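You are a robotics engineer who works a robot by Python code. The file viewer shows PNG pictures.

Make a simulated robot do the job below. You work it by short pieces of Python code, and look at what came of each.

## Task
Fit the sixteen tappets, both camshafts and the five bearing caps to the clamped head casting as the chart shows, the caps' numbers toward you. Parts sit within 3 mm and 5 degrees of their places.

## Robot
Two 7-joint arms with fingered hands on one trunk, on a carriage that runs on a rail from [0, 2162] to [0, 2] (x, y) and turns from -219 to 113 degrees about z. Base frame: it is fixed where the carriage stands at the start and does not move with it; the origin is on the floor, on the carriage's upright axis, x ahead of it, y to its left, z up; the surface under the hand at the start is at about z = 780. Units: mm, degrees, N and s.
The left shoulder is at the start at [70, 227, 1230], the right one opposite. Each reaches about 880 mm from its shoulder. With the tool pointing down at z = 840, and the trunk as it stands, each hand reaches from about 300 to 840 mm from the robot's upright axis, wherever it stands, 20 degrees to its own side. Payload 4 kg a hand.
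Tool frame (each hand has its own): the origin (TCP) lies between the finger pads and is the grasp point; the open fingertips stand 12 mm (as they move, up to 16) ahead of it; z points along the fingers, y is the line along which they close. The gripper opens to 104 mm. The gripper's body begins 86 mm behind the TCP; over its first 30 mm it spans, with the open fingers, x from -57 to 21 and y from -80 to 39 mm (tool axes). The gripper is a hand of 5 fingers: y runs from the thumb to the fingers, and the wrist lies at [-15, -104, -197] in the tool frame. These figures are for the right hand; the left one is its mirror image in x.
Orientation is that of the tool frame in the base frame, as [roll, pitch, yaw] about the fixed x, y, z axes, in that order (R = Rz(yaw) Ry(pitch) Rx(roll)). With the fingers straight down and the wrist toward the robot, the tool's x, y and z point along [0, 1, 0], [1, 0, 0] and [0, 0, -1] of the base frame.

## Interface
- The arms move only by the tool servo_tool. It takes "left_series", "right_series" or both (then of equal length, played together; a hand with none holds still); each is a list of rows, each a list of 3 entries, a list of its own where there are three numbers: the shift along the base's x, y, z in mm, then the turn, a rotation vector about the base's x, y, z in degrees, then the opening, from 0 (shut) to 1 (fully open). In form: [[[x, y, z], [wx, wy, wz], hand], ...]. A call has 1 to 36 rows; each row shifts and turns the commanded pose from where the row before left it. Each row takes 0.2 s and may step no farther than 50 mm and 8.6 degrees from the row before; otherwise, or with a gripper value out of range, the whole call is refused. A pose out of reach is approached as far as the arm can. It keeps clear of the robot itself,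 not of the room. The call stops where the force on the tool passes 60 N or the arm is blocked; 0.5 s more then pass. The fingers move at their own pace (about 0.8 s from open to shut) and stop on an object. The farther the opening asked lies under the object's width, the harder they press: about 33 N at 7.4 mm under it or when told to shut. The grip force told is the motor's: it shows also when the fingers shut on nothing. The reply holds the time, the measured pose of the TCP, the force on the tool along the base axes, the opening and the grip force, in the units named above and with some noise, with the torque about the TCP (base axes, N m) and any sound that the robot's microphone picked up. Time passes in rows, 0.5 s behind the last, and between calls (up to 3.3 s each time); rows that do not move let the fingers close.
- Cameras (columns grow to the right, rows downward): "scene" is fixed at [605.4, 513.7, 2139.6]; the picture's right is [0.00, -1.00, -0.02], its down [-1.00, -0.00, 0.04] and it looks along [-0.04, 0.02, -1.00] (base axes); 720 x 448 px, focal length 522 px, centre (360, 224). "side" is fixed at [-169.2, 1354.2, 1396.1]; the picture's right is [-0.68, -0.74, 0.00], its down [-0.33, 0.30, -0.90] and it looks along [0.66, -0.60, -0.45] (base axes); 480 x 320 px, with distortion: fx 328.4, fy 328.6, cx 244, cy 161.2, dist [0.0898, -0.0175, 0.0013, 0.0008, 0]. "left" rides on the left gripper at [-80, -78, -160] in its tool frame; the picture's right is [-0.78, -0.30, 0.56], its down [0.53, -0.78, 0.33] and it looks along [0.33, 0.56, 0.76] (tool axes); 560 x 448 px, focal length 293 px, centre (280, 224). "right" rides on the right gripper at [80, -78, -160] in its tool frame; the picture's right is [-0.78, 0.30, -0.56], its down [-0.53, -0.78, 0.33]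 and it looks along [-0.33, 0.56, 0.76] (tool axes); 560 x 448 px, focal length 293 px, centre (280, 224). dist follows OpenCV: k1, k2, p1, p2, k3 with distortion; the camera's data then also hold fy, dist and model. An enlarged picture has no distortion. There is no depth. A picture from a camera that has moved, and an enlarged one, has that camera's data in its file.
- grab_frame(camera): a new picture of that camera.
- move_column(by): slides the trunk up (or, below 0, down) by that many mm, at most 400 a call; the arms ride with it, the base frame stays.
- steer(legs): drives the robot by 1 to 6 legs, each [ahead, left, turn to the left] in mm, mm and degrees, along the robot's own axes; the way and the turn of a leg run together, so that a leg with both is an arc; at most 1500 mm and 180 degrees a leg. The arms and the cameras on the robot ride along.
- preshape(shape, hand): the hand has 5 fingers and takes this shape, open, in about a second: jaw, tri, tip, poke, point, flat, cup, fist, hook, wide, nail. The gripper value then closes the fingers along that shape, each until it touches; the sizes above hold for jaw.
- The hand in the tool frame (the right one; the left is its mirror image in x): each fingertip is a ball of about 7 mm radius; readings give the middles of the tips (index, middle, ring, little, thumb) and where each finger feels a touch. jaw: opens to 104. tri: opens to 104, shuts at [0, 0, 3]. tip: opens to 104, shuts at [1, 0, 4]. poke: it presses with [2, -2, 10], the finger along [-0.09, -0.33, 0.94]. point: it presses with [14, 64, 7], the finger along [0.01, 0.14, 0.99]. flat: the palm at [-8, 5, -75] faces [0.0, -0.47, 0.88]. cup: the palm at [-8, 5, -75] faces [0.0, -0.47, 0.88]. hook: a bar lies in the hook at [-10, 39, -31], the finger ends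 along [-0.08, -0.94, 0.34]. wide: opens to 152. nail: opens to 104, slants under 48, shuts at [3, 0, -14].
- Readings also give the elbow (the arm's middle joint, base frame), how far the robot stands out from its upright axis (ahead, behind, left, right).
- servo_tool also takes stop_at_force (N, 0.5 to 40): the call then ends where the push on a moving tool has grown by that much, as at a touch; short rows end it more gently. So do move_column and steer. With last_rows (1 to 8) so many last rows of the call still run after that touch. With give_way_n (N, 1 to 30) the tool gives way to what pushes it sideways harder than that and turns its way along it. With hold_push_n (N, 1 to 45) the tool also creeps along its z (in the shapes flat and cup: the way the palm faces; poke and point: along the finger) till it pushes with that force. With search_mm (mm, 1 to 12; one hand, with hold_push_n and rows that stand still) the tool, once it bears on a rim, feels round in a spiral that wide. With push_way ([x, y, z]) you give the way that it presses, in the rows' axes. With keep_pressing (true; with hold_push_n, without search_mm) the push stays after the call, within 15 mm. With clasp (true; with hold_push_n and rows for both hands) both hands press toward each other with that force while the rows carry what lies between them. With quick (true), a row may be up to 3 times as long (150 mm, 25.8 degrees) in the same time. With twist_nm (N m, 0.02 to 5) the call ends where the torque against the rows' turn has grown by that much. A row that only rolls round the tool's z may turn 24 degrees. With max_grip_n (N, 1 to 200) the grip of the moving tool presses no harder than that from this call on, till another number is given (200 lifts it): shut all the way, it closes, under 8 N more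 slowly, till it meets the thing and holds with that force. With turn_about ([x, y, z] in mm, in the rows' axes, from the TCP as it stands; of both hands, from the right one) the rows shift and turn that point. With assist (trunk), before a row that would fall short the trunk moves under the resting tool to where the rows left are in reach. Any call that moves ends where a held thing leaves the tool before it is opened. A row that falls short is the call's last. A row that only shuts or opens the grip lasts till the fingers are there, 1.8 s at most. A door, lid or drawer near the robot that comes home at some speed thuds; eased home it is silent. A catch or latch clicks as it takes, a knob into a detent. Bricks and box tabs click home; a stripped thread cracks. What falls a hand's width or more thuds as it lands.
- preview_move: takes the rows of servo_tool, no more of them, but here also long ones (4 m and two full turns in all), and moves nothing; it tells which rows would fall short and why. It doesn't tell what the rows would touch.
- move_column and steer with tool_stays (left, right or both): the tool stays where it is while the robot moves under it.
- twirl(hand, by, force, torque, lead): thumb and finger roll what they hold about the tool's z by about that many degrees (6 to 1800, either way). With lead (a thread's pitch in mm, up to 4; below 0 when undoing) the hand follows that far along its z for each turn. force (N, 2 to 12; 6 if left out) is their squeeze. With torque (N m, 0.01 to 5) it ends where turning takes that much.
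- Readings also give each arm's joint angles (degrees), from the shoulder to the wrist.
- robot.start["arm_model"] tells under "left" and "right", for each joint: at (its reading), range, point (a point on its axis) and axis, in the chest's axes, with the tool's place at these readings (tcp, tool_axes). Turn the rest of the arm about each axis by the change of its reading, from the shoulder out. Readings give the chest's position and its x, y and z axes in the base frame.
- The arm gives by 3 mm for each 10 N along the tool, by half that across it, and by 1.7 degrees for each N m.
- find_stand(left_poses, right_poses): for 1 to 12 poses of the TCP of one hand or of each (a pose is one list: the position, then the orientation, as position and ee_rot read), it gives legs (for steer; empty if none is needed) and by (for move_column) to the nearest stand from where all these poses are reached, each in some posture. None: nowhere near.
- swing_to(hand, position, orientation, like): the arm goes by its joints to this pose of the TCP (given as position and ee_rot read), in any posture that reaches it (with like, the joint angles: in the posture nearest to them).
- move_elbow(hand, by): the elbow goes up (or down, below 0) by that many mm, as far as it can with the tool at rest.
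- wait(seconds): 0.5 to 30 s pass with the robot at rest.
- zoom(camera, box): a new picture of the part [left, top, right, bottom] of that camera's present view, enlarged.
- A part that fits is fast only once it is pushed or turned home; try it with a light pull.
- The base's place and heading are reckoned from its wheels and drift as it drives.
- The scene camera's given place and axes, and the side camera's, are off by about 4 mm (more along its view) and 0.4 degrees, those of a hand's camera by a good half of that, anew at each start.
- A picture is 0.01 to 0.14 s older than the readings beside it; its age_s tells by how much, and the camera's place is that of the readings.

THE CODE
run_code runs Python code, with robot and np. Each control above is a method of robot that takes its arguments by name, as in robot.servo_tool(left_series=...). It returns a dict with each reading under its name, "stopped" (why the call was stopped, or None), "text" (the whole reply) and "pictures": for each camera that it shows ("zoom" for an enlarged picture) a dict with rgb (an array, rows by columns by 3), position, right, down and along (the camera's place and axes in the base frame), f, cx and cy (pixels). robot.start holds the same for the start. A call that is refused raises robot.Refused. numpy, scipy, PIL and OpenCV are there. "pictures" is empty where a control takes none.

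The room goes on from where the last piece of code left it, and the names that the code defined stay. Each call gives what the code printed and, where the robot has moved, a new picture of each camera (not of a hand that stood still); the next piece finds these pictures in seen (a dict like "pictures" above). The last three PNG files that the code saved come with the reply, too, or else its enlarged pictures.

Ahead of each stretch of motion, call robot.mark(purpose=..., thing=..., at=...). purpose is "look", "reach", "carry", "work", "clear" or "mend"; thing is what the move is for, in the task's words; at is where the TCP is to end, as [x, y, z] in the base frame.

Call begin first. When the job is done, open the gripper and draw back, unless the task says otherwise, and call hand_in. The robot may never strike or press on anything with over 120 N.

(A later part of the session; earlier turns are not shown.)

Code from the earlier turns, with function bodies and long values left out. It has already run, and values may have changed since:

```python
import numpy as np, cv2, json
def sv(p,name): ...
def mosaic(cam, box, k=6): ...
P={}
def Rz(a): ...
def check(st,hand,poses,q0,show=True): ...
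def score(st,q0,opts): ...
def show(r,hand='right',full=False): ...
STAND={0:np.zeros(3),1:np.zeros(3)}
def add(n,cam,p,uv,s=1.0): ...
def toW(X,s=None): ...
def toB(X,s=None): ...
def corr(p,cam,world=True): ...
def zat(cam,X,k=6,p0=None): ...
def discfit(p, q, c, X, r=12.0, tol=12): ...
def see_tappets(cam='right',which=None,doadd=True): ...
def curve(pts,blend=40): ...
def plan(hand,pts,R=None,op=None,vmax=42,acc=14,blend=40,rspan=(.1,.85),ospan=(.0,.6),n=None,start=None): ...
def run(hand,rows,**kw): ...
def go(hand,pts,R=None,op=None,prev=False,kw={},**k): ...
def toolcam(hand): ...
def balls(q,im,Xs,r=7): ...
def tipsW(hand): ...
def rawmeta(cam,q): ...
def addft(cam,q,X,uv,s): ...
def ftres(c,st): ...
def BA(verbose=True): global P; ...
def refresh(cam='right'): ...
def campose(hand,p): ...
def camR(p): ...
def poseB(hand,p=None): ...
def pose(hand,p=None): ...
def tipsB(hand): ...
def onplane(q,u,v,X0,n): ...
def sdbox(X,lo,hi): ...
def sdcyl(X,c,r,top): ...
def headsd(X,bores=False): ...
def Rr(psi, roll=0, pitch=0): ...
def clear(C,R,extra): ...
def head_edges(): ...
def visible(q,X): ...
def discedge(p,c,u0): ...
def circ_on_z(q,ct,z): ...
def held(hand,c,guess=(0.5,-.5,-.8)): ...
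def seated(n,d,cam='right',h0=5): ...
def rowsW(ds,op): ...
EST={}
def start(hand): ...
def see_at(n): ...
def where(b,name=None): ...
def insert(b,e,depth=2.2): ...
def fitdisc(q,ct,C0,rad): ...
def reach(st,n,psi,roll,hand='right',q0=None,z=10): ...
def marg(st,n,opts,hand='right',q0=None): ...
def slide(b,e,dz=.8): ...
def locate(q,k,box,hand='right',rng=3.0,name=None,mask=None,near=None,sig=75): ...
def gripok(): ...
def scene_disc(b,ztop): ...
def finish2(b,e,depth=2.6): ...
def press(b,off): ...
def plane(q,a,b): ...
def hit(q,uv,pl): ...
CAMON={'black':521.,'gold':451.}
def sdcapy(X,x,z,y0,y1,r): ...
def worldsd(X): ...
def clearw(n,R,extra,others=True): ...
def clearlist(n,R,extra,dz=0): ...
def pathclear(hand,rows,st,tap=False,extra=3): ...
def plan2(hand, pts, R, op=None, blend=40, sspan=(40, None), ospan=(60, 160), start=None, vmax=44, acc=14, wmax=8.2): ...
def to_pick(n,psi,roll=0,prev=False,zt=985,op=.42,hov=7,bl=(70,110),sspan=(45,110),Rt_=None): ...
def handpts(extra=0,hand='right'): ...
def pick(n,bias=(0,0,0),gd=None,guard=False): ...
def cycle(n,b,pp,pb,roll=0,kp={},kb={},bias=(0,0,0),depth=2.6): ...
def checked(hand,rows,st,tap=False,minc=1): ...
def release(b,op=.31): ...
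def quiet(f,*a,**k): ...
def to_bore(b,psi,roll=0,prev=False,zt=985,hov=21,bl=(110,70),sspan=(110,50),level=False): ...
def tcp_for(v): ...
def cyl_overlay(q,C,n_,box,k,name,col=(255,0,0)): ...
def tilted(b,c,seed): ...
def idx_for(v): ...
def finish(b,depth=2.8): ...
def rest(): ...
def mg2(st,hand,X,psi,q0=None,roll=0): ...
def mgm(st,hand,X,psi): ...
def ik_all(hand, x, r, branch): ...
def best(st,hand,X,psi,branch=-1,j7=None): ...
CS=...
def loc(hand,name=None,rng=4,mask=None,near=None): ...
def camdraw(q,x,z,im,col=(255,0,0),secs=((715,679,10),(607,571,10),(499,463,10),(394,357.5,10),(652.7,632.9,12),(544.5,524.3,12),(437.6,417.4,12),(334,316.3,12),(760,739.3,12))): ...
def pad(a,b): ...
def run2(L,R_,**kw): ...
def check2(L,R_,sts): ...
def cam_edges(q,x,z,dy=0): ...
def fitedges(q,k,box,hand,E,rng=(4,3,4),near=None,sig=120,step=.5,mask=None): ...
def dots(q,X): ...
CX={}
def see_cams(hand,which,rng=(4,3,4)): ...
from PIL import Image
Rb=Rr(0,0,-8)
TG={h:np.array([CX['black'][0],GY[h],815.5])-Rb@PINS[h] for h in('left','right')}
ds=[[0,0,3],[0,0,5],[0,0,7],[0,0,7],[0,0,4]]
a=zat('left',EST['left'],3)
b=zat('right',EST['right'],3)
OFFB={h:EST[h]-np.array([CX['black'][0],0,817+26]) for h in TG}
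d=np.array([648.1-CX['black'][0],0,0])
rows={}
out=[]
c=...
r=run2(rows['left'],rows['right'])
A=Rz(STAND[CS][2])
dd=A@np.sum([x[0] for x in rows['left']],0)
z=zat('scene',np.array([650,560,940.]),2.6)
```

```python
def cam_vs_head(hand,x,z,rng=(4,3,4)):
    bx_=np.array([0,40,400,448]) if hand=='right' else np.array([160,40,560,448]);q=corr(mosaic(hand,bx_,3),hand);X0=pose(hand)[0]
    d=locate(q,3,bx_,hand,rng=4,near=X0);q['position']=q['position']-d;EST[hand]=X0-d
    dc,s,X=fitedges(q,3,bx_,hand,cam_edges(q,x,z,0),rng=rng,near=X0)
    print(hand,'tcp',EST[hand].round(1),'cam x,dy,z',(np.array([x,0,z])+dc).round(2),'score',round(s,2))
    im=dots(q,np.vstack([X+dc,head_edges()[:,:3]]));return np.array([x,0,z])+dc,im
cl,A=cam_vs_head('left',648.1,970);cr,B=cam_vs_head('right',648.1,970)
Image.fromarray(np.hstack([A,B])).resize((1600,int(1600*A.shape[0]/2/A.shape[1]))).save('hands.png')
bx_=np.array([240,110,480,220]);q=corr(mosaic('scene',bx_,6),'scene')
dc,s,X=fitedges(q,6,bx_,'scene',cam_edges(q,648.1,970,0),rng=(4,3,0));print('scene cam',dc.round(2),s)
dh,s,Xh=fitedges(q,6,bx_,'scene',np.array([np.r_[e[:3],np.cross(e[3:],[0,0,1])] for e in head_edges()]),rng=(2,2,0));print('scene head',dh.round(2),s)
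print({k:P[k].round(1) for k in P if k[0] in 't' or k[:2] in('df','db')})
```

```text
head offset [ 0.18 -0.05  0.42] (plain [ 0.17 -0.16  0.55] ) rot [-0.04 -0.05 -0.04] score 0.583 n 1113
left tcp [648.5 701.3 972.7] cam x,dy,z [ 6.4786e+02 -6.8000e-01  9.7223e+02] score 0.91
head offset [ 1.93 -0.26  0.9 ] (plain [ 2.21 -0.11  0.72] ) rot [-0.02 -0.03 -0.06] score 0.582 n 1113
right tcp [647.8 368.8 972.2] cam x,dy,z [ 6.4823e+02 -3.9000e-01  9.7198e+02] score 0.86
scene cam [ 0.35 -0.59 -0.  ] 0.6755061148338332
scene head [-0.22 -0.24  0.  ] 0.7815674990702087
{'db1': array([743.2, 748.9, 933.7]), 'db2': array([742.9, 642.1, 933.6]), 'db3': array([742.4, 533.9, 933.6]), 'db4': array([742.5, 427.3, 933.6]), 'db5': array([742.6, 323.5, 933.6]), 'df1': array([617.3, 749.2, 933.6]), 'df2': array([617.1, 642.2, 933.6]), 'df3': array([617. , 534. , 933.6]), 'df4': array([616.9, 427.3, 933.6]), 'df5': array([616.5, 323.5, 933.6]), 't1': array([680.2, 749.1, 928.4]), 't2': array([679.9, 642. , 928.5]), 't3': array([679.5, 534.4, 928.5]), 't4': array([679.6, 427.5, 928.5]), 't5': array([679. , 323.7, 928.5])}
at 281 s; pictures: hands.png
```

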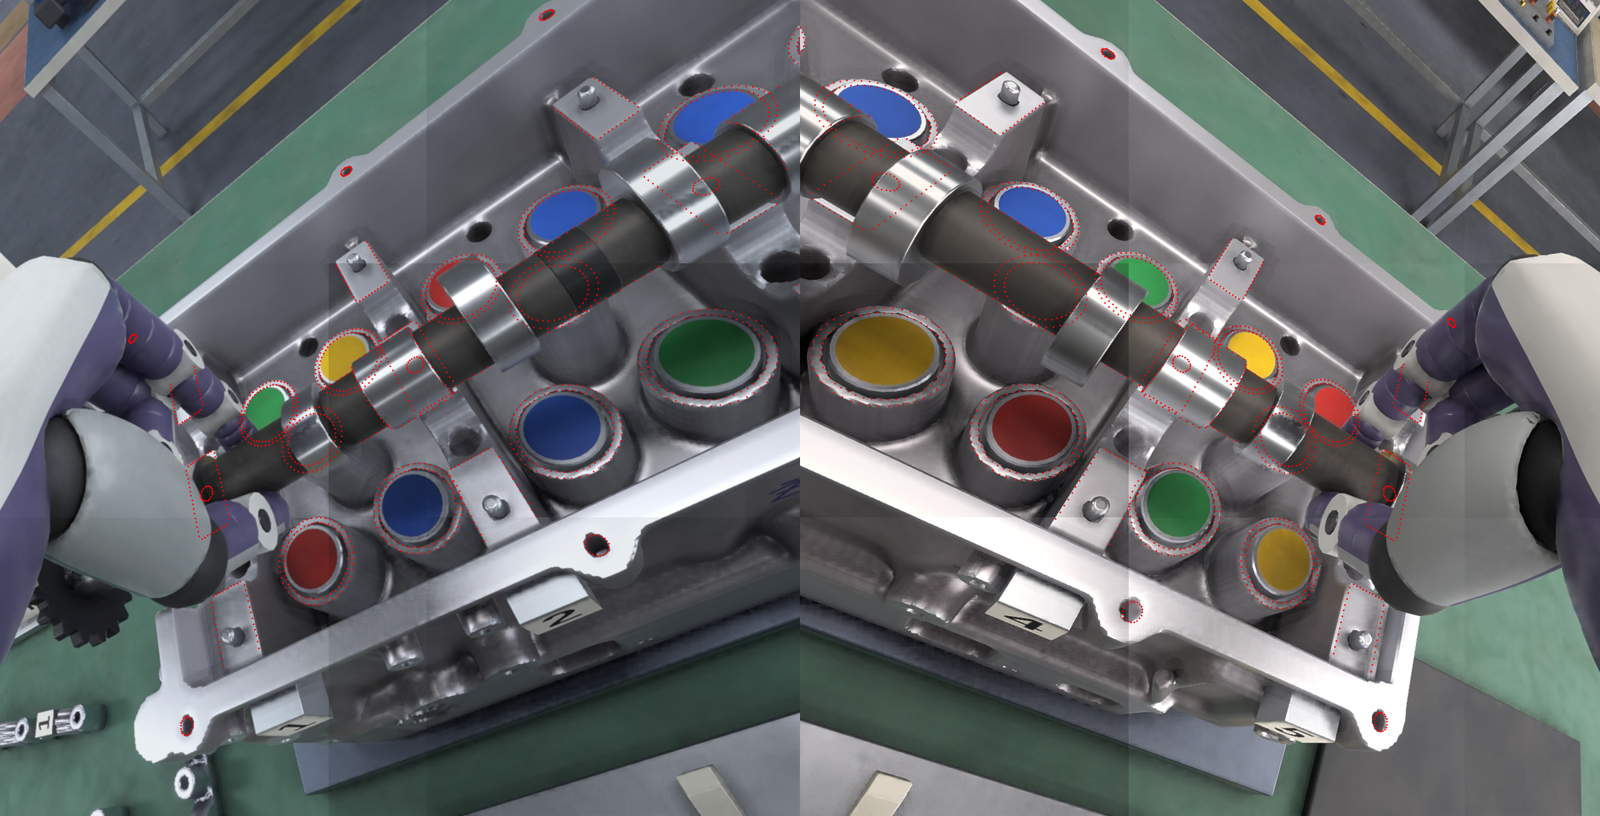

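```python
ds=[[0,0,-4],[0,0,-5],[0,0,-5],[0,0,-5],[0,0,-5],[0,0,-5],[0,0,-4],[0,0,-3],[0,0,-3],[0,0,-2],[0,0,-2],[0,0,-1.5],[0,0,-1.5],[0,0,-1.5]]
dl=[np.array(d)+([.25,0,0] if i<2 else 0) for i,d in enumerate(ds)]
L=rowsW(dl,0);R_=rowsW(ds,0)
print(check2(rowsW(dl,.2),rowsW(ds,.2),{h:(EST[h],Rb) for h in TG}))
robot.mark(purpose='carry',thing='black-gear camshaft',at=[648,701,930])
r=run2(L,R_,stop_at_force=6)
print(r['text'][:1500])
cl,A=cam_vs_head('left',648.1,930);cr,B=cam_vs_head('right',648.1,930)
Image.fromarray(np.hstack([A,B])).resize((1600,int(1600*A.shape[0]/2/A.shape[1]))).save('hands.png')
```

```text
clear [29, 26, 22, 19, 16, 12, 9, 6, 3, 1, -1, -3, -4, -5] [28, 25, 21, 18, 14, 11, 8, 5, 2, 0, -1, -3, -4, -5]
True
left t 284.3 stop stopped in row 14 (right hand): the force on the tool changed by as much as was asked; the commanded pose now lies on the row's line, as far along as the tool got pos [648.3, 703.4, 932.7] rot [172.2, -0.4, 90.0] F [-1.3, 3.7, -7.0] w 12.7 g 29.9 q [38.7, 48.5, -23.6, 111.9, 33.1, -88.1, 40.7] elb [320.3, 919.7, 957.7]
right t 284.3 stop stopped in row 14 (right hand): the force on the tool changed by as much as was asked; the commanded pose now lies on the row's line, as far along as the tool got pos [647.3, 369.1, 930.7] rot [172.1, 0.0, 90.3] F [-2.6, -3.2, -3.8] w 11.4 g 30.2 q [90.9, 20.5, -93.9, 88.0, -129.4, 63.5, -113.6] elb [318.0, 101.6, 1130.2]
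  ! left_touch: [[-1.7, 7.6, 2.8], -, -, -, [0.1, -11.4, 2.3]]
  ! right_touch: [[1.2, 8.2, 3.1], -, -, -, [1.5, -10.9, 1.8]]
time: 284.3
left_position: [648.3, 703.4, 932.7]
left_ee_rot: [172.2, -0.4, 90.0]
left_contact_force: [-1.3, 3.7, -7.0]
left_ft_torque: [0.01, -0.01, 0.01]
left_grip_width: 12.7
left_grasp_force: 29.9
left_shape: tip
left_fingertips: [[-1.4, 11.1, 4.1], [7.6, -1.9, -59.2], [25.2, -4.3, -64.7], [36.6, -4.5, -69.6], [0.3, -15.6, 2.1]]
left_touch: [[-1.7, 7.6, 2.8], -, -, -, [0.1, -11.4, 2.3]]
left_joint angles: [38.7, 48.5, -23.6, 111.9, 33.1, -88.1, 40.7]
left_elbow: [320.3, 919.7, 957.7]
right_position: [647.3, 369.1, 930.7]
right_ee_rot: [172.1, 0.0, 90.3]
right_contact_force: [-2.6, -3.2, -3.8]
right_ft_torque: [0.02, -0.12, -0.03]
right_grip_width: 11.4
right_grasp_force: 30.2
right_shape: tip
right_fingertips: [[0.3, 11.1, 3.5], [-7.3, -1.6, -58.0], [-24.8, -4.0, -65.4], [-36.6, -6.2, -70.3], [1.6, -15.2, 1.7]]
right_touch: [[1.2, 8.2, 3.1], -, -, -, [1.5, -10.9, 1.8]]
right_joint angles: [90.9, 20.5, -93.9, 88.0, -129.4, 63.5, -113.6]
right_elbow: [318.0, 101.6, 1130.2]
left joints allow a turn about the tool's z of: [210.0, -40.0]
right joints allow a turn about the tool's z of: [110.0, -40.0]
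trunk travel left (down, up): [-623.0, 317.0]
robot x, y, heading: [-0.9, 497.4, -11.8]
stands out: [695.0, 510.0, 1868.0, 729.0]
chest position: [0.5, 499.6, 1127.4]
chest axes: [[0.9787, -0.2054, -0.0008], [0.2054, 0.9787, -0.0004], [0.0008, 0.0002, 1.0]]
stopped in row 14 (right hand): the force on the tool changed by as much as was asked; the commanded pose now lies on the row
head offset [ 1.27  0.72 -0.22] (plain [ 1.16  0.67 -0.06] ) rot [-0.02 -0.06 -0.03] score 0.706 n 948
left tcp [647.9 701.4 931.3] cam x,dy,z [ 6.4688e+02 -4.7000e-01  9.3105e+02] score 0.87
head offset [ 0.  -0.1  0.1] (plain [ 0.08 -0.2   0.2 ] ) rot [-0.04 -0.13 -0.06] score 0.72 n 928
right tcp [647.1 368.6 930.9] cam x,dy,z [ 6.4696e+02 -5.8000e-01  9.3095e+02] score 0.84
at 284 s; pictures: scene, right, left, side, hands.png
```

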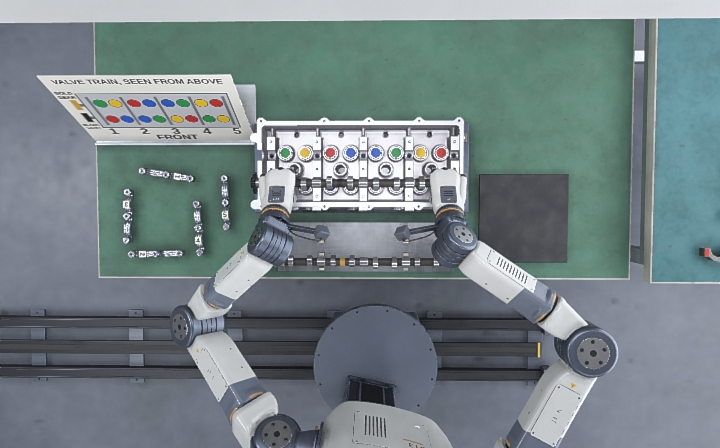

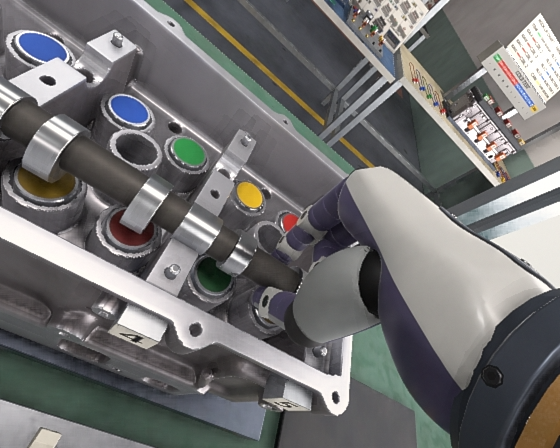

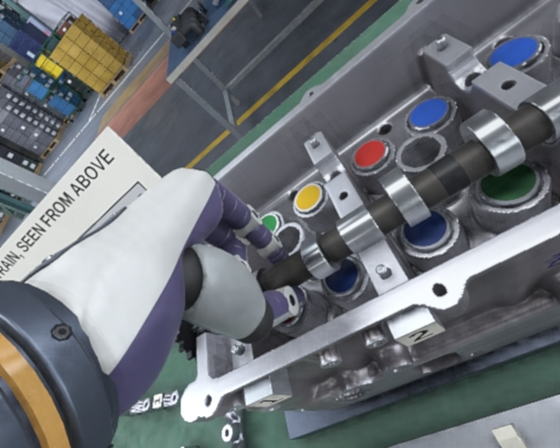

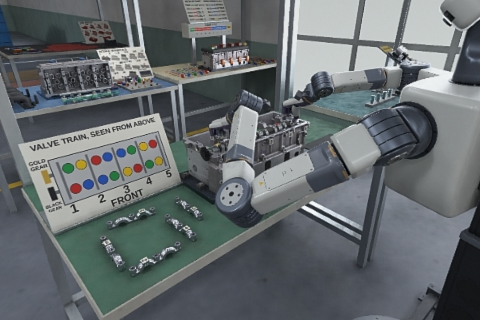

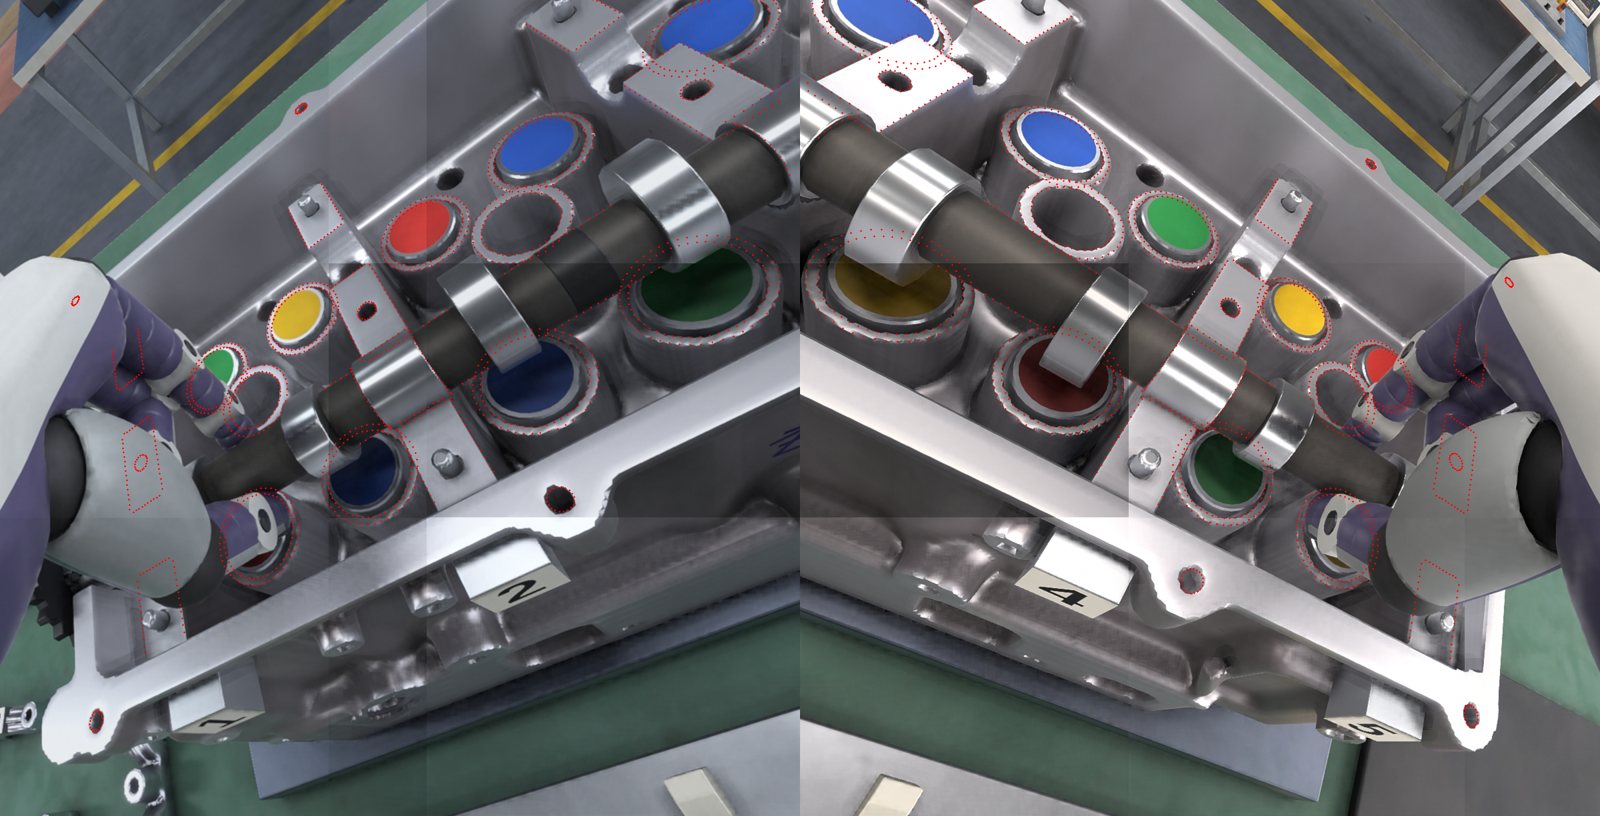

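```python
def worst(hand,X,R,op,n=4):
    S=handpts((op*104-26)/2,hand);Y=X+S[:,:3]@R.T;D=worldsd(Y);o=[]
    for k,v in D.items():
        c=v-S[:,3];i=c.argmin();o.append((round(c[i],1),k,S[i].round(0).tolist()))
    return sorted(o)[:n]
for h in TG:
    for op in(.12,.21): print(h,op,worst(h,EST[h],Rb,op,3))
    for pt in(-14,-20):
        R=Rr(0,0,pt);c=EST[h]+Rb@np.array([0,-1.5,1.8]);X=c+np.array([1.3,0,-3])-R@np.array([0,-1.5,1.8])
        print(h,pt,worst(h,X,R,.12,3),worst(h,X,R,.21,3))
print({k:P[k].round(1) for k in('s1','s4')})
a=zat('left',EST['left']+[10,0,-4],5);b=zat('right',EST['right']+[10,0,-4],5)
Image.fromarray(np.hstack([a['rgb'],b['rgb']])).save('hands.png')
```

```text
left 0.12 [(np.float64(2.1), 's1', [-0.0, 11.0, 4.0, 8.0]), (np.float64(9.2), 'front', [0.0, -26.0, -21.0, 10.0]), (np.float64(11.8), 'body', [0.0, -26.0, -21.0, 10.0])]
left 0.21 [(np.float64(0.5), 's1', [-0.0, 16.0, 4.0, 8.0]), (np.float64(5.5), 'front', [-0.0, -28.0, -15.0, 10.0]), (np.float64(8.3), 'body', [-0.0, -28.0, -15.0, 10.0])]
left -14 [(np.float64(0.1), 's1', [-0.0, 11.0, 4.0, 8.0]), (np.float64(5.9), 'front', [0.0, -27.0, -28.0, 10.0]), (np.float64(8.4), 'body', [0.0, -27.0, -28.0, 10.0])] [(np.float64(-0.8), 's1', [-0.0, 16.0, 4.0, 8.0]), (np.float64(3.0), 'front', [0.0, -31.0, -28.0, 10.0]), (np.float64(5.3), 'body', [0.0, -31.0, -28.0, 10.0])]
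left -20 [(np.float64(1.2), 's1', [-0.0, 11.0, 4.0, 8.0]), (np.float64(2.4), 'front', [0.0, -27.0, -28.0, 10.0]), (np.float64(4.9), 'body', [1.0, -29.0, -34.0, 10.0])] [(np.float64(-0.8), 'front', [0.0, -31.0, -28.0, 10.0]), (np.float64(1.0), 's1', [-0.0, 16.0, 4.0, 8.0]), (np.float64(1.8), 'body', [0.0, -31.0, -28.0, 10.0])]
right 0.12 [(np.float64(2.1), 's4', [0.0, 11.0, 4.0, 8.0]), (np.float64(8.3), 'front', [-0.0, -26.0, -21.0, 10.0]), (np.float64(10.8), 'body', [-0.0, -26.0, -21.0, 10.0])]
right 0.21 [(np.float64(0.3), 's4', [0.0, 16.0, 4.0, 8.0]), (np.float64(4.6), 'front', [0.0, -28.0, -15.0, 10.0]), (np.float64(7.4), 'body', [0.0, -28.0, -15.0, 10.0])]
right -14 [(np.float64(0.1), 's4', [0.0, 11.0, 4.0, 8.0]), (np.float64(5.0), 'front', [-0.0, -27.0, -28.0, 10.0]), (np.float64(7.5), 'body', [-0.0, -27.0, -28.0, 10.0])] [(np.float64(-1.2), 's4', [0.0, 16.0, 4.0, 8.0]), (np.float64(2.0), 'front', [-0.0, -31.0, -28.0, 10.0]), (np.float64(4.4), 'body', [-0.0, -31.0, -28.0, 10.0])]
right -20 [(np.float64(1.1), 's4', [0.0, 11.0, 4.0, 8.0]), (np.float64(1.4), 'front', [-0.0, -27.0, -28.0, 10.0]), (np.float64(4.0), 'body', [-1.0, -29.0, -34.0, 10.0])] [(np.float64(-1.7), 'front', [-0.0, -31.0, -28.0, 10.0]), (np.float64(0.6), 's4', [0.0, 16.0, 4.0, 8.0]), (np.float64(0.9), 'body', [-0.0, -31.0, -28.0, 10.0])]
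{'s1': array([680.2, 695.6, 922. ]), 's4': array([679.4, 375.2, 922. ])}
at 284 s; pictures: hands.png
```

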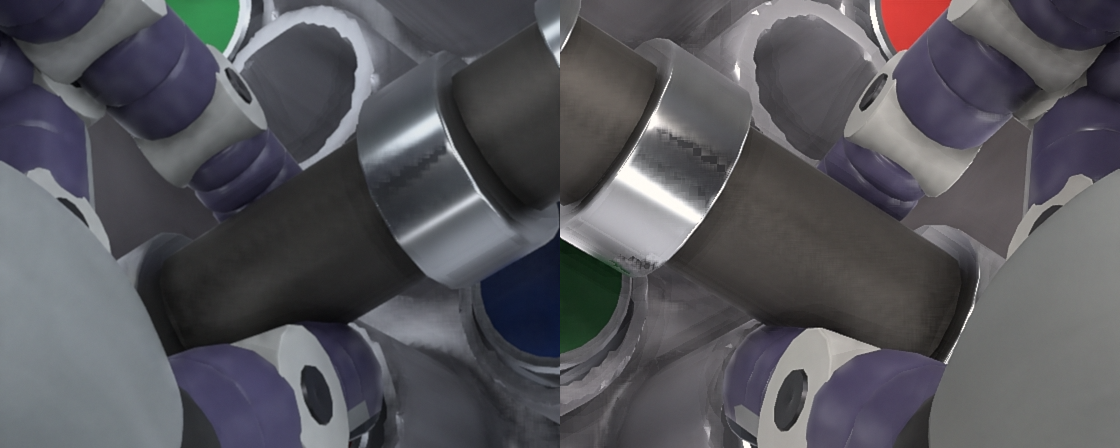

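```python
robot.mark(purpose='clear',thing='black-gear camshaft',at=[647,701,960])
rw=rowsW([[0,0,0]],.155)+rowsW([[0,0,.5]],.195)+rowsW([[0,0,1.5],[0,0,4]],.2)+rowsW([[0,0,8],[0,0,10],[0,0,6]],.2)
r=run2(rw,rw)
for h in TG: EST[h]=EST[h]+[0,0,30]
cl,A=cam_vs_head('left',648.1,929);cr,B=cam_vs_head('right',648.1,929)
Image.fromarray(np.hstack([A,B])).resize((1600,int(1600*A.shape[0]/2/A.shape[1]))).save('hands.png')
```

```text
left t 287.7 stop None pos [648.7, 701.7, 960.5] rot [172.1, -0.3, 89.9] F [-0.3, -0.2, -0.3] w 18.7 g 0.1 q [42.8, 47.9, -23.3, 111.6, 34.9, -91.7, 39.6] elb [333.7, 911.8, 969.6]
right t 287.7 stop None pos [649.8, 368.0, 958.9] rot [172.2, 0.0, 90.3] F [-0.2, -0.9, 0.0] w 22.2 g 0.0 q [93.4, 20.3, -92.5, 87.4, -126.1, 65.1, -115.7] elb [319.6, 101.6, 1145.8]
head offset [1.19 0.07 0.77] (plain [ 1.4  -0.07  0.75] ) rot [-0.03 -0.03 -0.01] score 0.748 n 1054
left tcp [648.9 700.1 960.3] cam x,dy,z [ 6.4881e+02 -7.4000e-01  9.2647e+02] score 0.84
head offset [1.59 0.75 1.85] (plain [1.72 0.69 1.75] ) rot [-0.05 -0.07 -0.01] score 0.779 n 1063
right tcp [648.5 368.6 959.4] cam x,dy,z [ 6.4900e+02 -7.8000e-01  9.2554e+02] score 0.81
at 288 s; pictures: scene, right, left, side, hands.png
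```

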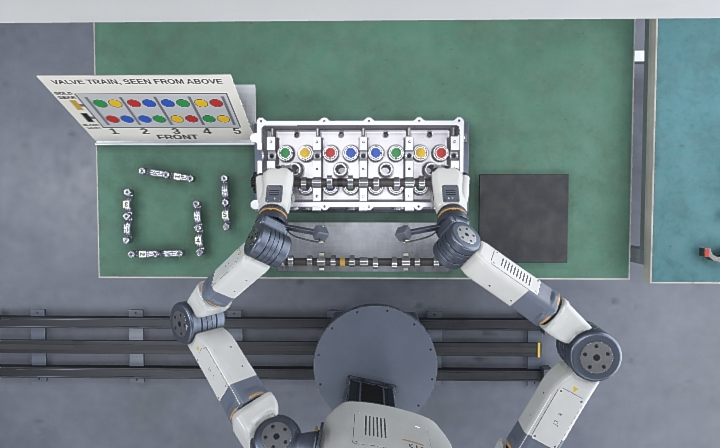

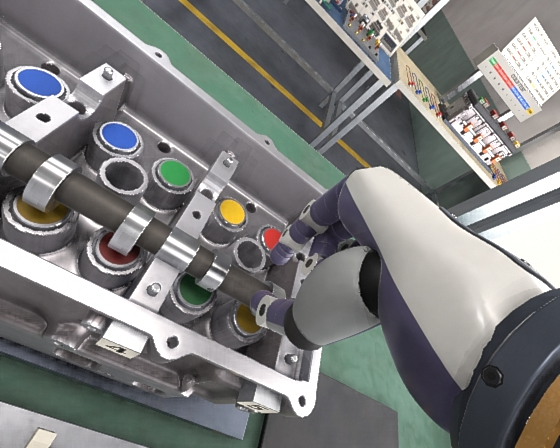

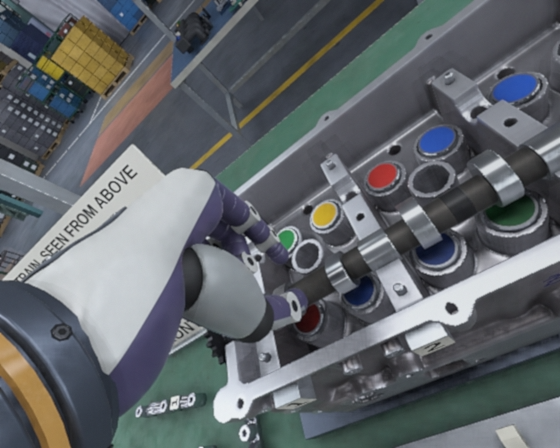

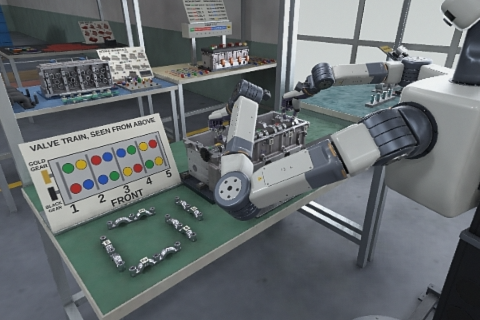

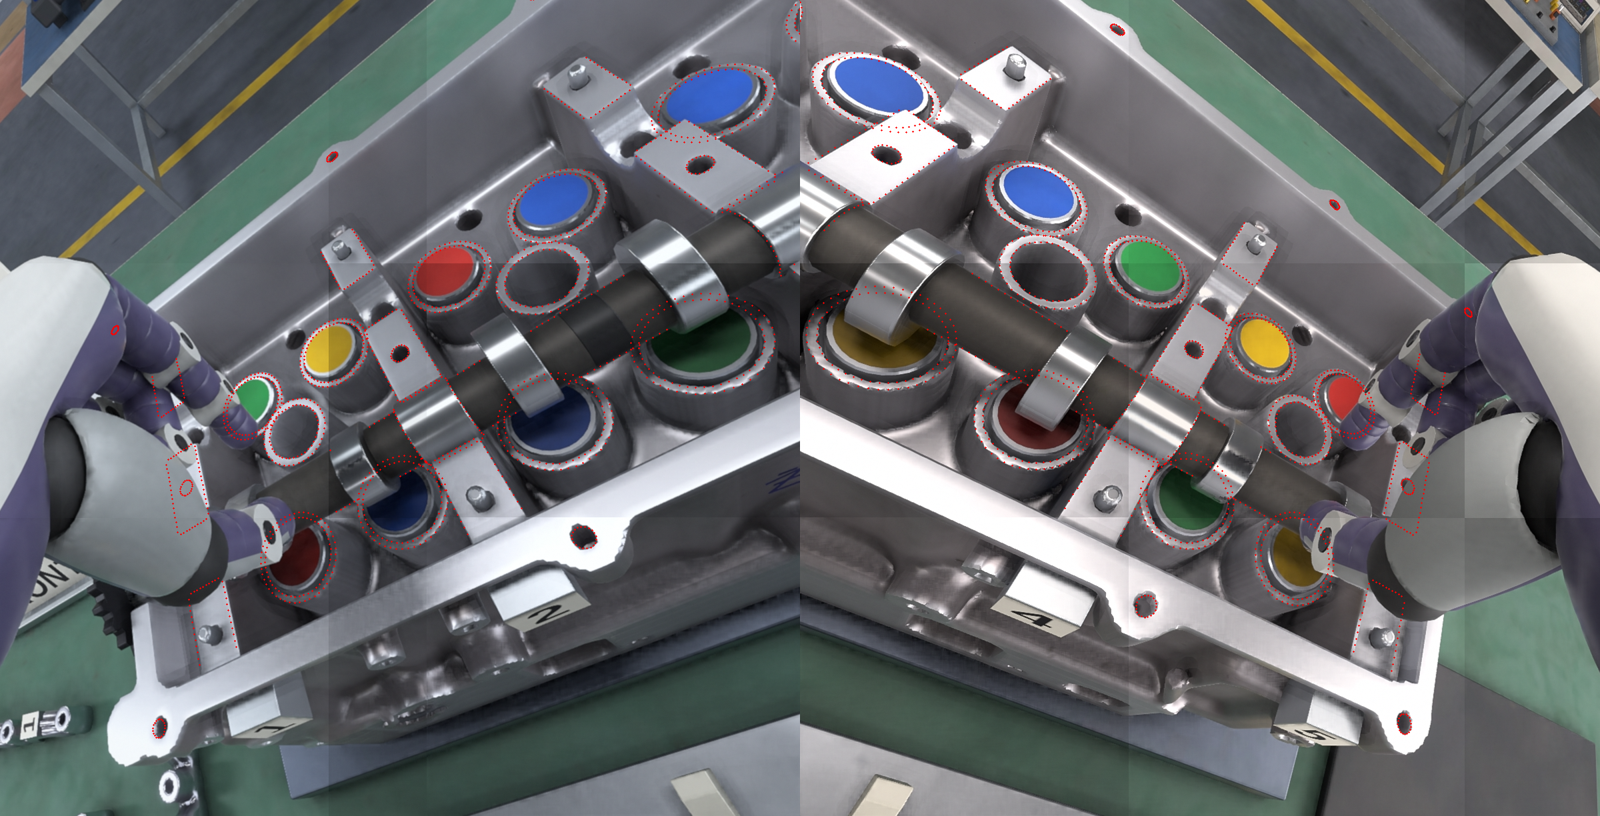

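```python
bx_=np.array([240,110,480,220]);q=corr(mosaic('scene',bx_,6),'scene')
dc,s,X=fitedges(q,6,bx_,'scene',cam_edges(q,648.1,927.5,0),rng=(4,3,0));print('scene cam',dc.round(2),s)
sv(q,'sc.png')
GY2={'left':703.,'right':368.5}
for pt in(10,14,18):
    Rg=Rr(0,0,pt);rows={}
    for h in TG:
        X=EST[h];H=np.array([CX['gold'][0],GY2[h],817.])-Rg@np.array([0,-1.5,1.5])
        rows[h]=plan2(h,[[X[0]-4,X[1],992],[500,H[1],985],H+[0,0,70],H+[0,0,24]],Rg,.42,blend=45,sspan=(30,30),start=(X,Rb),vmax=44,acc=14)
        rows[h]+=rowsW([[0,0,-24]],.42)
    print(pt,len(rows['left']),len(rows['right']));print(check2(rows['left'],rows['right'],{h:(EST[h],Rb) for h in TG}))
    for h in TG:
        X=np.array([711.3,GY2[h],927.5])-Rg@np.array([0,-1.5,1.5]);print(h,worst(h,X,Rg,.15,2),worst(h,X,Rg,.23,2))
print(robot.preview_move(left_series=rows['left'],right_series=rows['right'])['text'])
```

```text
scene cam [ 0.18 -0.91  0.  ] 0.6814389011431818
10 11 11
clear [24, 28, 32, 38, 37, 48, 57, 30, 11, 6, 0] [24, 27, 32, 38, 37, 48, 57, 30, 11, 6, 0]
True
left [(np.float64(-0.9), 's1', [-0.0, -14.0, 4.0, 8.0]), (np.float64(22.1), 'back', [-2.0, 33.0, -31.0, 10.0])] [(np.float64(-1.7), 's1', [-0.0, -19.0, 4.0, 8.0]), (np.float64(19.7), 'back', [-2.0, 35.0, -31.0, 10.0])]
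right [(np.float64(-0.6), 's4', [0.0, -14.0, 4.0, 8.0]), (np.float64(22.1), 'back', [2.0, 33.0, -31.0, 10.0])] [(np.float64(-1.6), 's4', [0.0, -19.0, 4.0, 8.0]), (np.float64(19.7), 'back', [2.0, 35.0, -31.0, 10.0])]
14 11 11
clear [24, 28, 32, 38, 37, 47, 55, 28, 9, 4, 0] [24, 27, 32, 38, 37, 47, 55, 28, 9, 4, 0]
True
left [(np.float64(-0.1), 's1', [-0.0, -14.0, 4.0, 8.0]), (np.float64(19.4), 'back', [-2.0, 33.0, -31.0, 10.0])] [(np.float64(-0.5), 's1', [-0.0, -19.0, 4.0, 8.0]), (np.float64(16.9), 'back', [-2.0, 35.0, -31.0, 10.0])]
right [(np.float64(0.1), 's4', [0.0, -14.0, 4.0, 8.0]), (np.float64(19.4), 'back', [2.0, 33.0, -31.0, 10.0])] [(np.float64(-0.4), 's4', [0.0, -19.0, 4.0, 8.0]), (np.float64(16.9), 'back', [2.0, 35.0, -31.0, 10.0])]
18 11 11
clear [24, 28, 32, 37, 36, 46, 53, 26, 8, 3, 0] [24, 27, 32, 37, 36, 46, 53, 26, 8, 3, 0]
True
left [(np.float64(0.7), 's1', [-0.0, -14.0, 4.0, 8.0]), (np.float64(17.0), 'back', [-2.0, 33.0, -31.0, 10.0])] [(np.float64(0.7), 's1', [-0.0, -19.0, 4.0, 8.0]), (np.float64(14.5), 'back', [-2.0, 35.0, -31.0, 10.0])]
right [(np.float64(0.9), 's4', [0.0, -14.0, 4.0, 8.0]), (np.float64(17.0), 'back', [2.0, 33.0, -31.0, 10.0])] [(np.float64(0.8), 's4', [0.0, -19.0, 4.0, 8.0]), (np.float64(14.5), 'back', [2.0, 35.0, -31.0, 10.0])]
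every row is in reach
left fingertips at the last pose, as now bent (base frame): [[468.0, 705.0, 810.0], [464.0, 714.0, 865.0], [464.0, 730.0, 873.0], [464.0, 741.0, 880.0], [435.0, 705.0, 821.0]]
right fingertips at the last pose, as now bent (base frame): [[469.0, 369.0, 809.0], [464.0, 360.0, 864.0], [464.0, 344.0, 873.0], [465.0, 332.0, 879.0], [434.0, 369.0, 821.0]]
at 288 s; pictures: scene, side, sc.png
```

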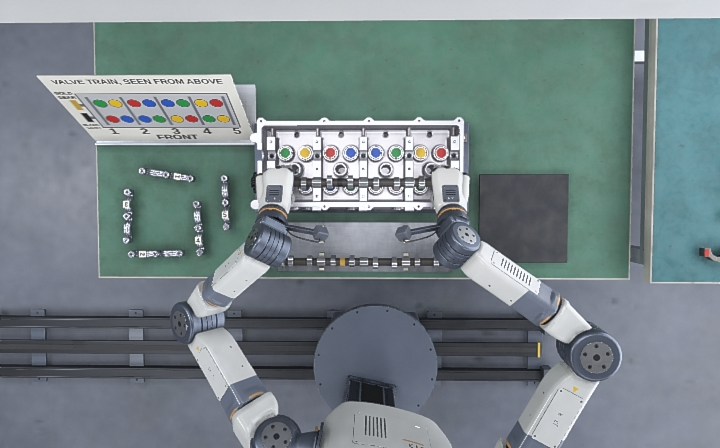

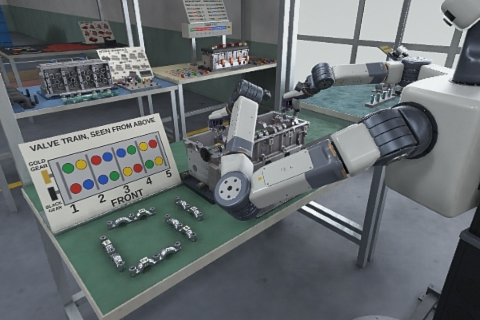

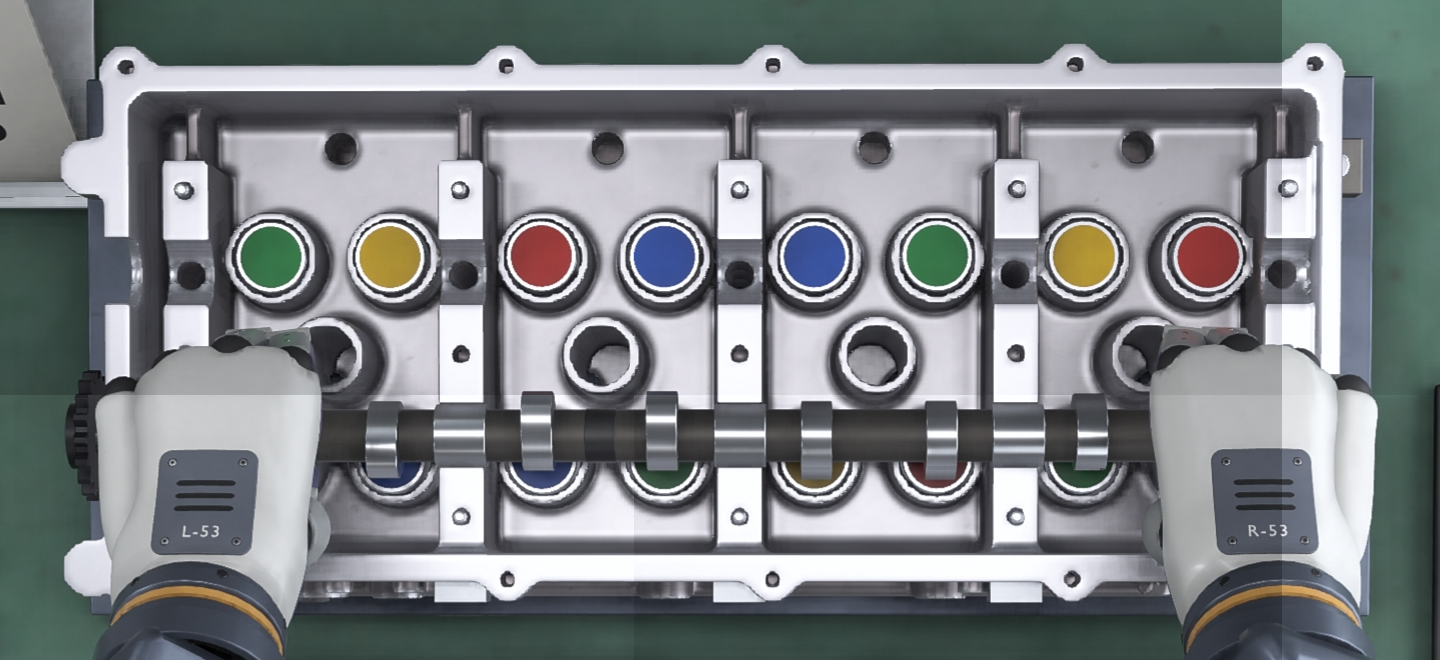

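```python
Rg=Rr(0,0,18);AX=np.array([0,-1.5,1.3]);rows={};HG={}
for h in TG:
    X=EST[h];H=np.array([CX['gold'][0],GY2[h],817.])-Rg@AX;HG[h]=H
    rows[h]=plan2(h,[[X[0]-4,X[1],992],[500,H[1],985],H+[0,0,70],H+[0,0,24]],Rg,.42,blend=45,sspan=(30,30),start=(X,Rb),vmax=40,acc=12)
print(len(rows['left']),len(rows['right']))
ext=rowsW([[0,0,-24],[0,0,35],[79,0,140],[181,0,0],[0,0,-64]],.2)
print(robot.preview_move(left_series=rows['left']+ext,right_series=rows['right']+ext)['text'][:300])
if check2(rows['left'],rows['right'],{h:(EST[h],Rb) for h in TG}):
    robot.mark(purpose='reach',thing='gold-gear camshaft',at=HG['left'].round().tolist())
    r=run2(rows['left'],rows['right'])
    a=see_cams('left',['gold']);b=see_cams('right',['gold'])
    for h in TG: print(h,(EST[h]-HG[h]).round(1))
    Image.fromarray(np.hstack([a,b])).resize((1400,int(1400*a.shape[0]/2/a.shape[1]))).save('hands.png')
```

```text
11 11
right hand would fall short: row 15 (row 15: the arm is stretched; short by 4.0 mm and 0.0 degrees; another posture of the arm reaches the last pose; with assist the robot looks for a place from which the rows are in reach)
left fingertips at the last pose, as now bent (base frame): [[728.0, 705.0, 
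clear [24, 28, 32, 36, 37, 42, 51, 51, 22, 7, 3] [23, 27, 31, 36, 37, 42, 51, 51, 22, 7, 3]
left t 290.4 stop None pos [452.6, 705.9, 840.5] rot [-162.1, -0.2, 89.9] F [0.4, -0.1, 0.7] w 41.0 g 0.0 q [29.6, 69.2, -36.5, 131.5, 55.9, -89.4, 62.4] elb [257.1, 994.2, 1021.1]
right t 290.4 stop None pos [454.0, 369.0, 841.4] rot [-162.1, -0.1, 90.1] F [0.3, 0.2, -0.8] w 42.2 g 0.1 q [85.8, 28.5, -97.1, 110.6, -115.0, 76.9, -105.9] elb [292.8, 62.4, 1105.4]
left cams offset [ 0.9  -0.05 -1.07] score 0.82 true tcp [453.4 705.6 841.2]
right cams offset [ 0.53  0.72 -0.85] score 0.89 true tcp [454.  369.8 840.9]
left [ 0.7  2.6 23.4]
right [ 1.3  1.3 23.1]
at 290 s; pictures: scene, right, left, side, hands.png
```

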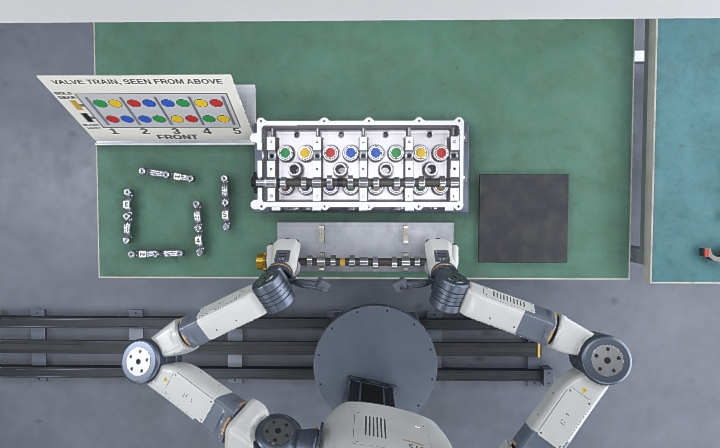

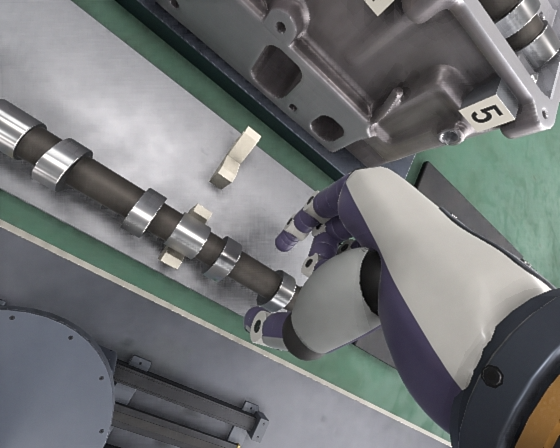

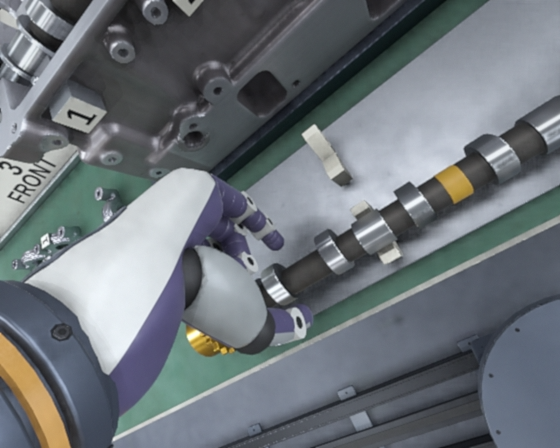

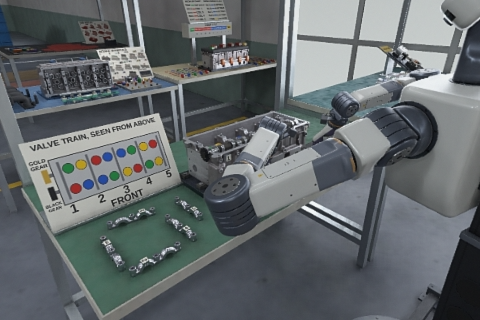

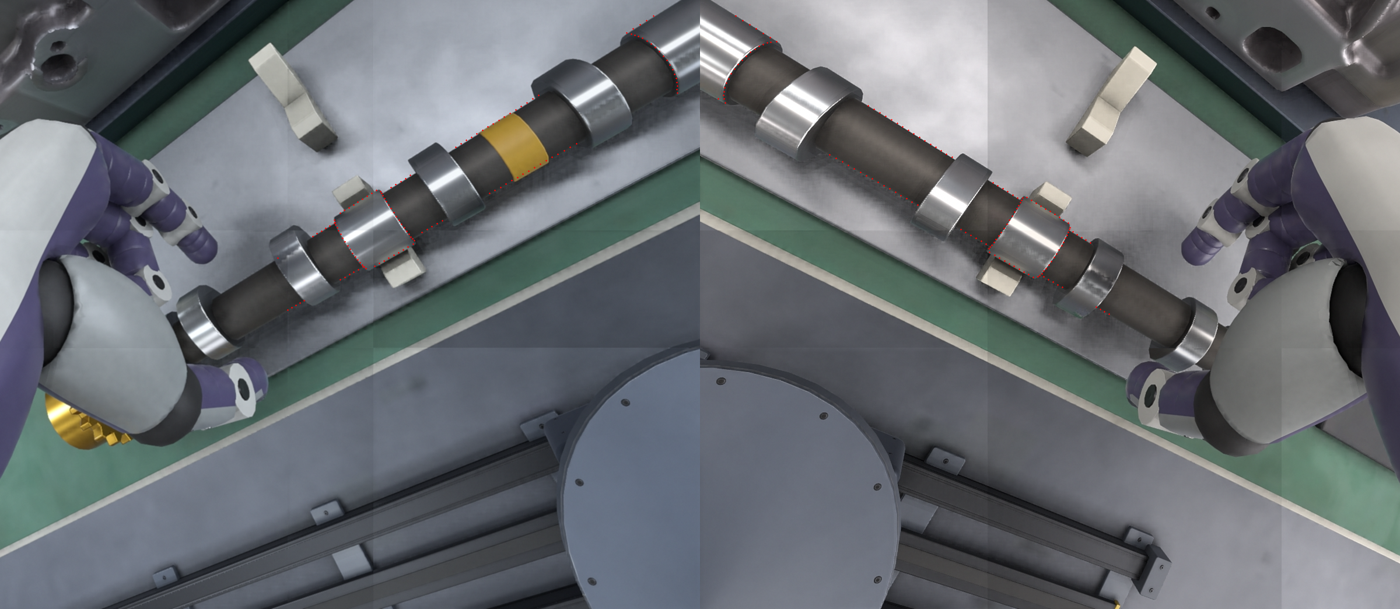

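```python
A=Rz(-STAND[CS][2])
for pt in(15,13,11):
  for over in(0,10):
    w=(A@np.array([0,pt-18.,0])).tolist()
    R_=[[(A@np.array([-1,-1,-23.])).tolist(),w,.42]]+rowsW([[0,0,35],[79,0,140],[181+over,0,0],[0,0,-64]],.2)
    L=rowsW([[-1,-2,-23],[0,0,35],[79,0,140],[181+over,0,0],[0,0,-64]],.2)
    print(pt,over,robot.preview_move(left_series=L,right_series=R_)['text'].split('\n')[0][:200])
```

```text
15 0 every row is in reach
15 10 every row is in reach
13 0 every row is in reach
13 10 every row is in reach
11 0 every row is in reach
11 10 every row is in reach
at 290 s; pictures: scene, side
```

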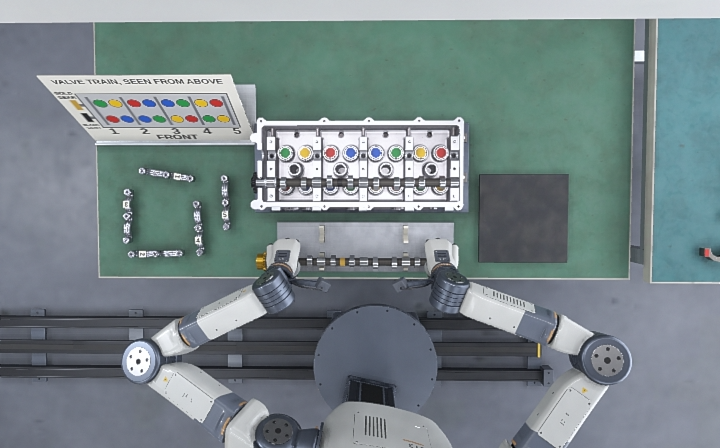

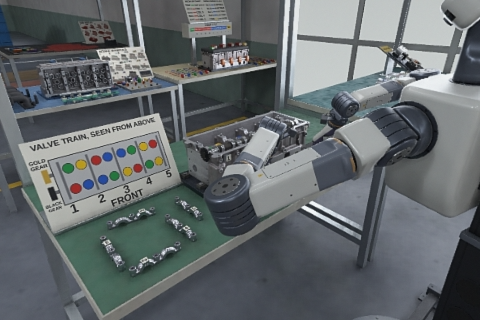

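```python
RG={'left':Rr(0,0,18),'right':Rr(0,0,13)}
HG={'left':np.array([CX['gold'][0],GY2['left'],817.])-RG['left']@np.array([0,-1.8,1.3]),'right':np.array([CX['gold'][0],GY2['right'],817.])-RG['right']@np.array([0,-1.5,1.8])}
fr=(.25,.35,.28,.12);rows={h:rowsW([(HG[h]-EST[h])*f for f in fr],.42) for h in TG}
for i,f in enumerate((.35,.4,.25,0)): rows['right'][i][1]=(A@np.array([0,-5.*f,0])).round(3).tolist()
CAMON.pop('gold',None)
print(check2(rows['left'],rows['right'],{h:(EST[h],Rg) for h in TG}))
robot.mark(purpose='reach',thing='gold-gear camshaft',at=HG['left'].round().tolist())
r=run2(rows['left'],rows['right'],stop_at_force=8)
a=see_cams('left',['gold']);b=see_cams('right',['gold'])
for h in TG: print(h,(EST[h]-HG[h]).round(1),r.get(h+'_touch'))
a=zat('left',HG['left'],3);b=zat('right',HG['right'],3)
Image.fromarray(np.hstack([a['rgb'],b['rgb']])).save('hands.png')
```

```text
clear [29, 21, 15, 12] [30, 23, 17, 15]
True
left t 291.9 stop None pos [454.1, 702.5, 818.0] rot [-162.1, -0.2, 89.9] F [0.1, -0.3, -0.2] w 41.0 g 0.1 q [27.5, 67.9, -38.3, 130.3, 52.3, -87.4, 62.7] elb [250.6, 993.7, 1011.5]
right t 291.9 stop None pos [452.5, 366.8, 820.2] rot [-166.8, 0.0, 90.1] F [-0.4, -0.1, 0.0] w 42.2 g 0.1 q [83.4, 29.7, -99.5, 113.6, -124.1, 74.7, -101.6] elb [286.8, 53.5, 1090.6]
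left cams offset [-0.92  0.86  0.51] score 0.84 true tcp [454.6 701.7 817.3]
right cams offset [-0.21 -0.2  -0.58] score 0.86 true tcp [452.9 367.8 818.8]
left [ 1.6 -1.3 -0.4] None
right [ 0.2 -0.7  0.4] None
at 292 s; pictures: scene, right, left, side, hands.png
```

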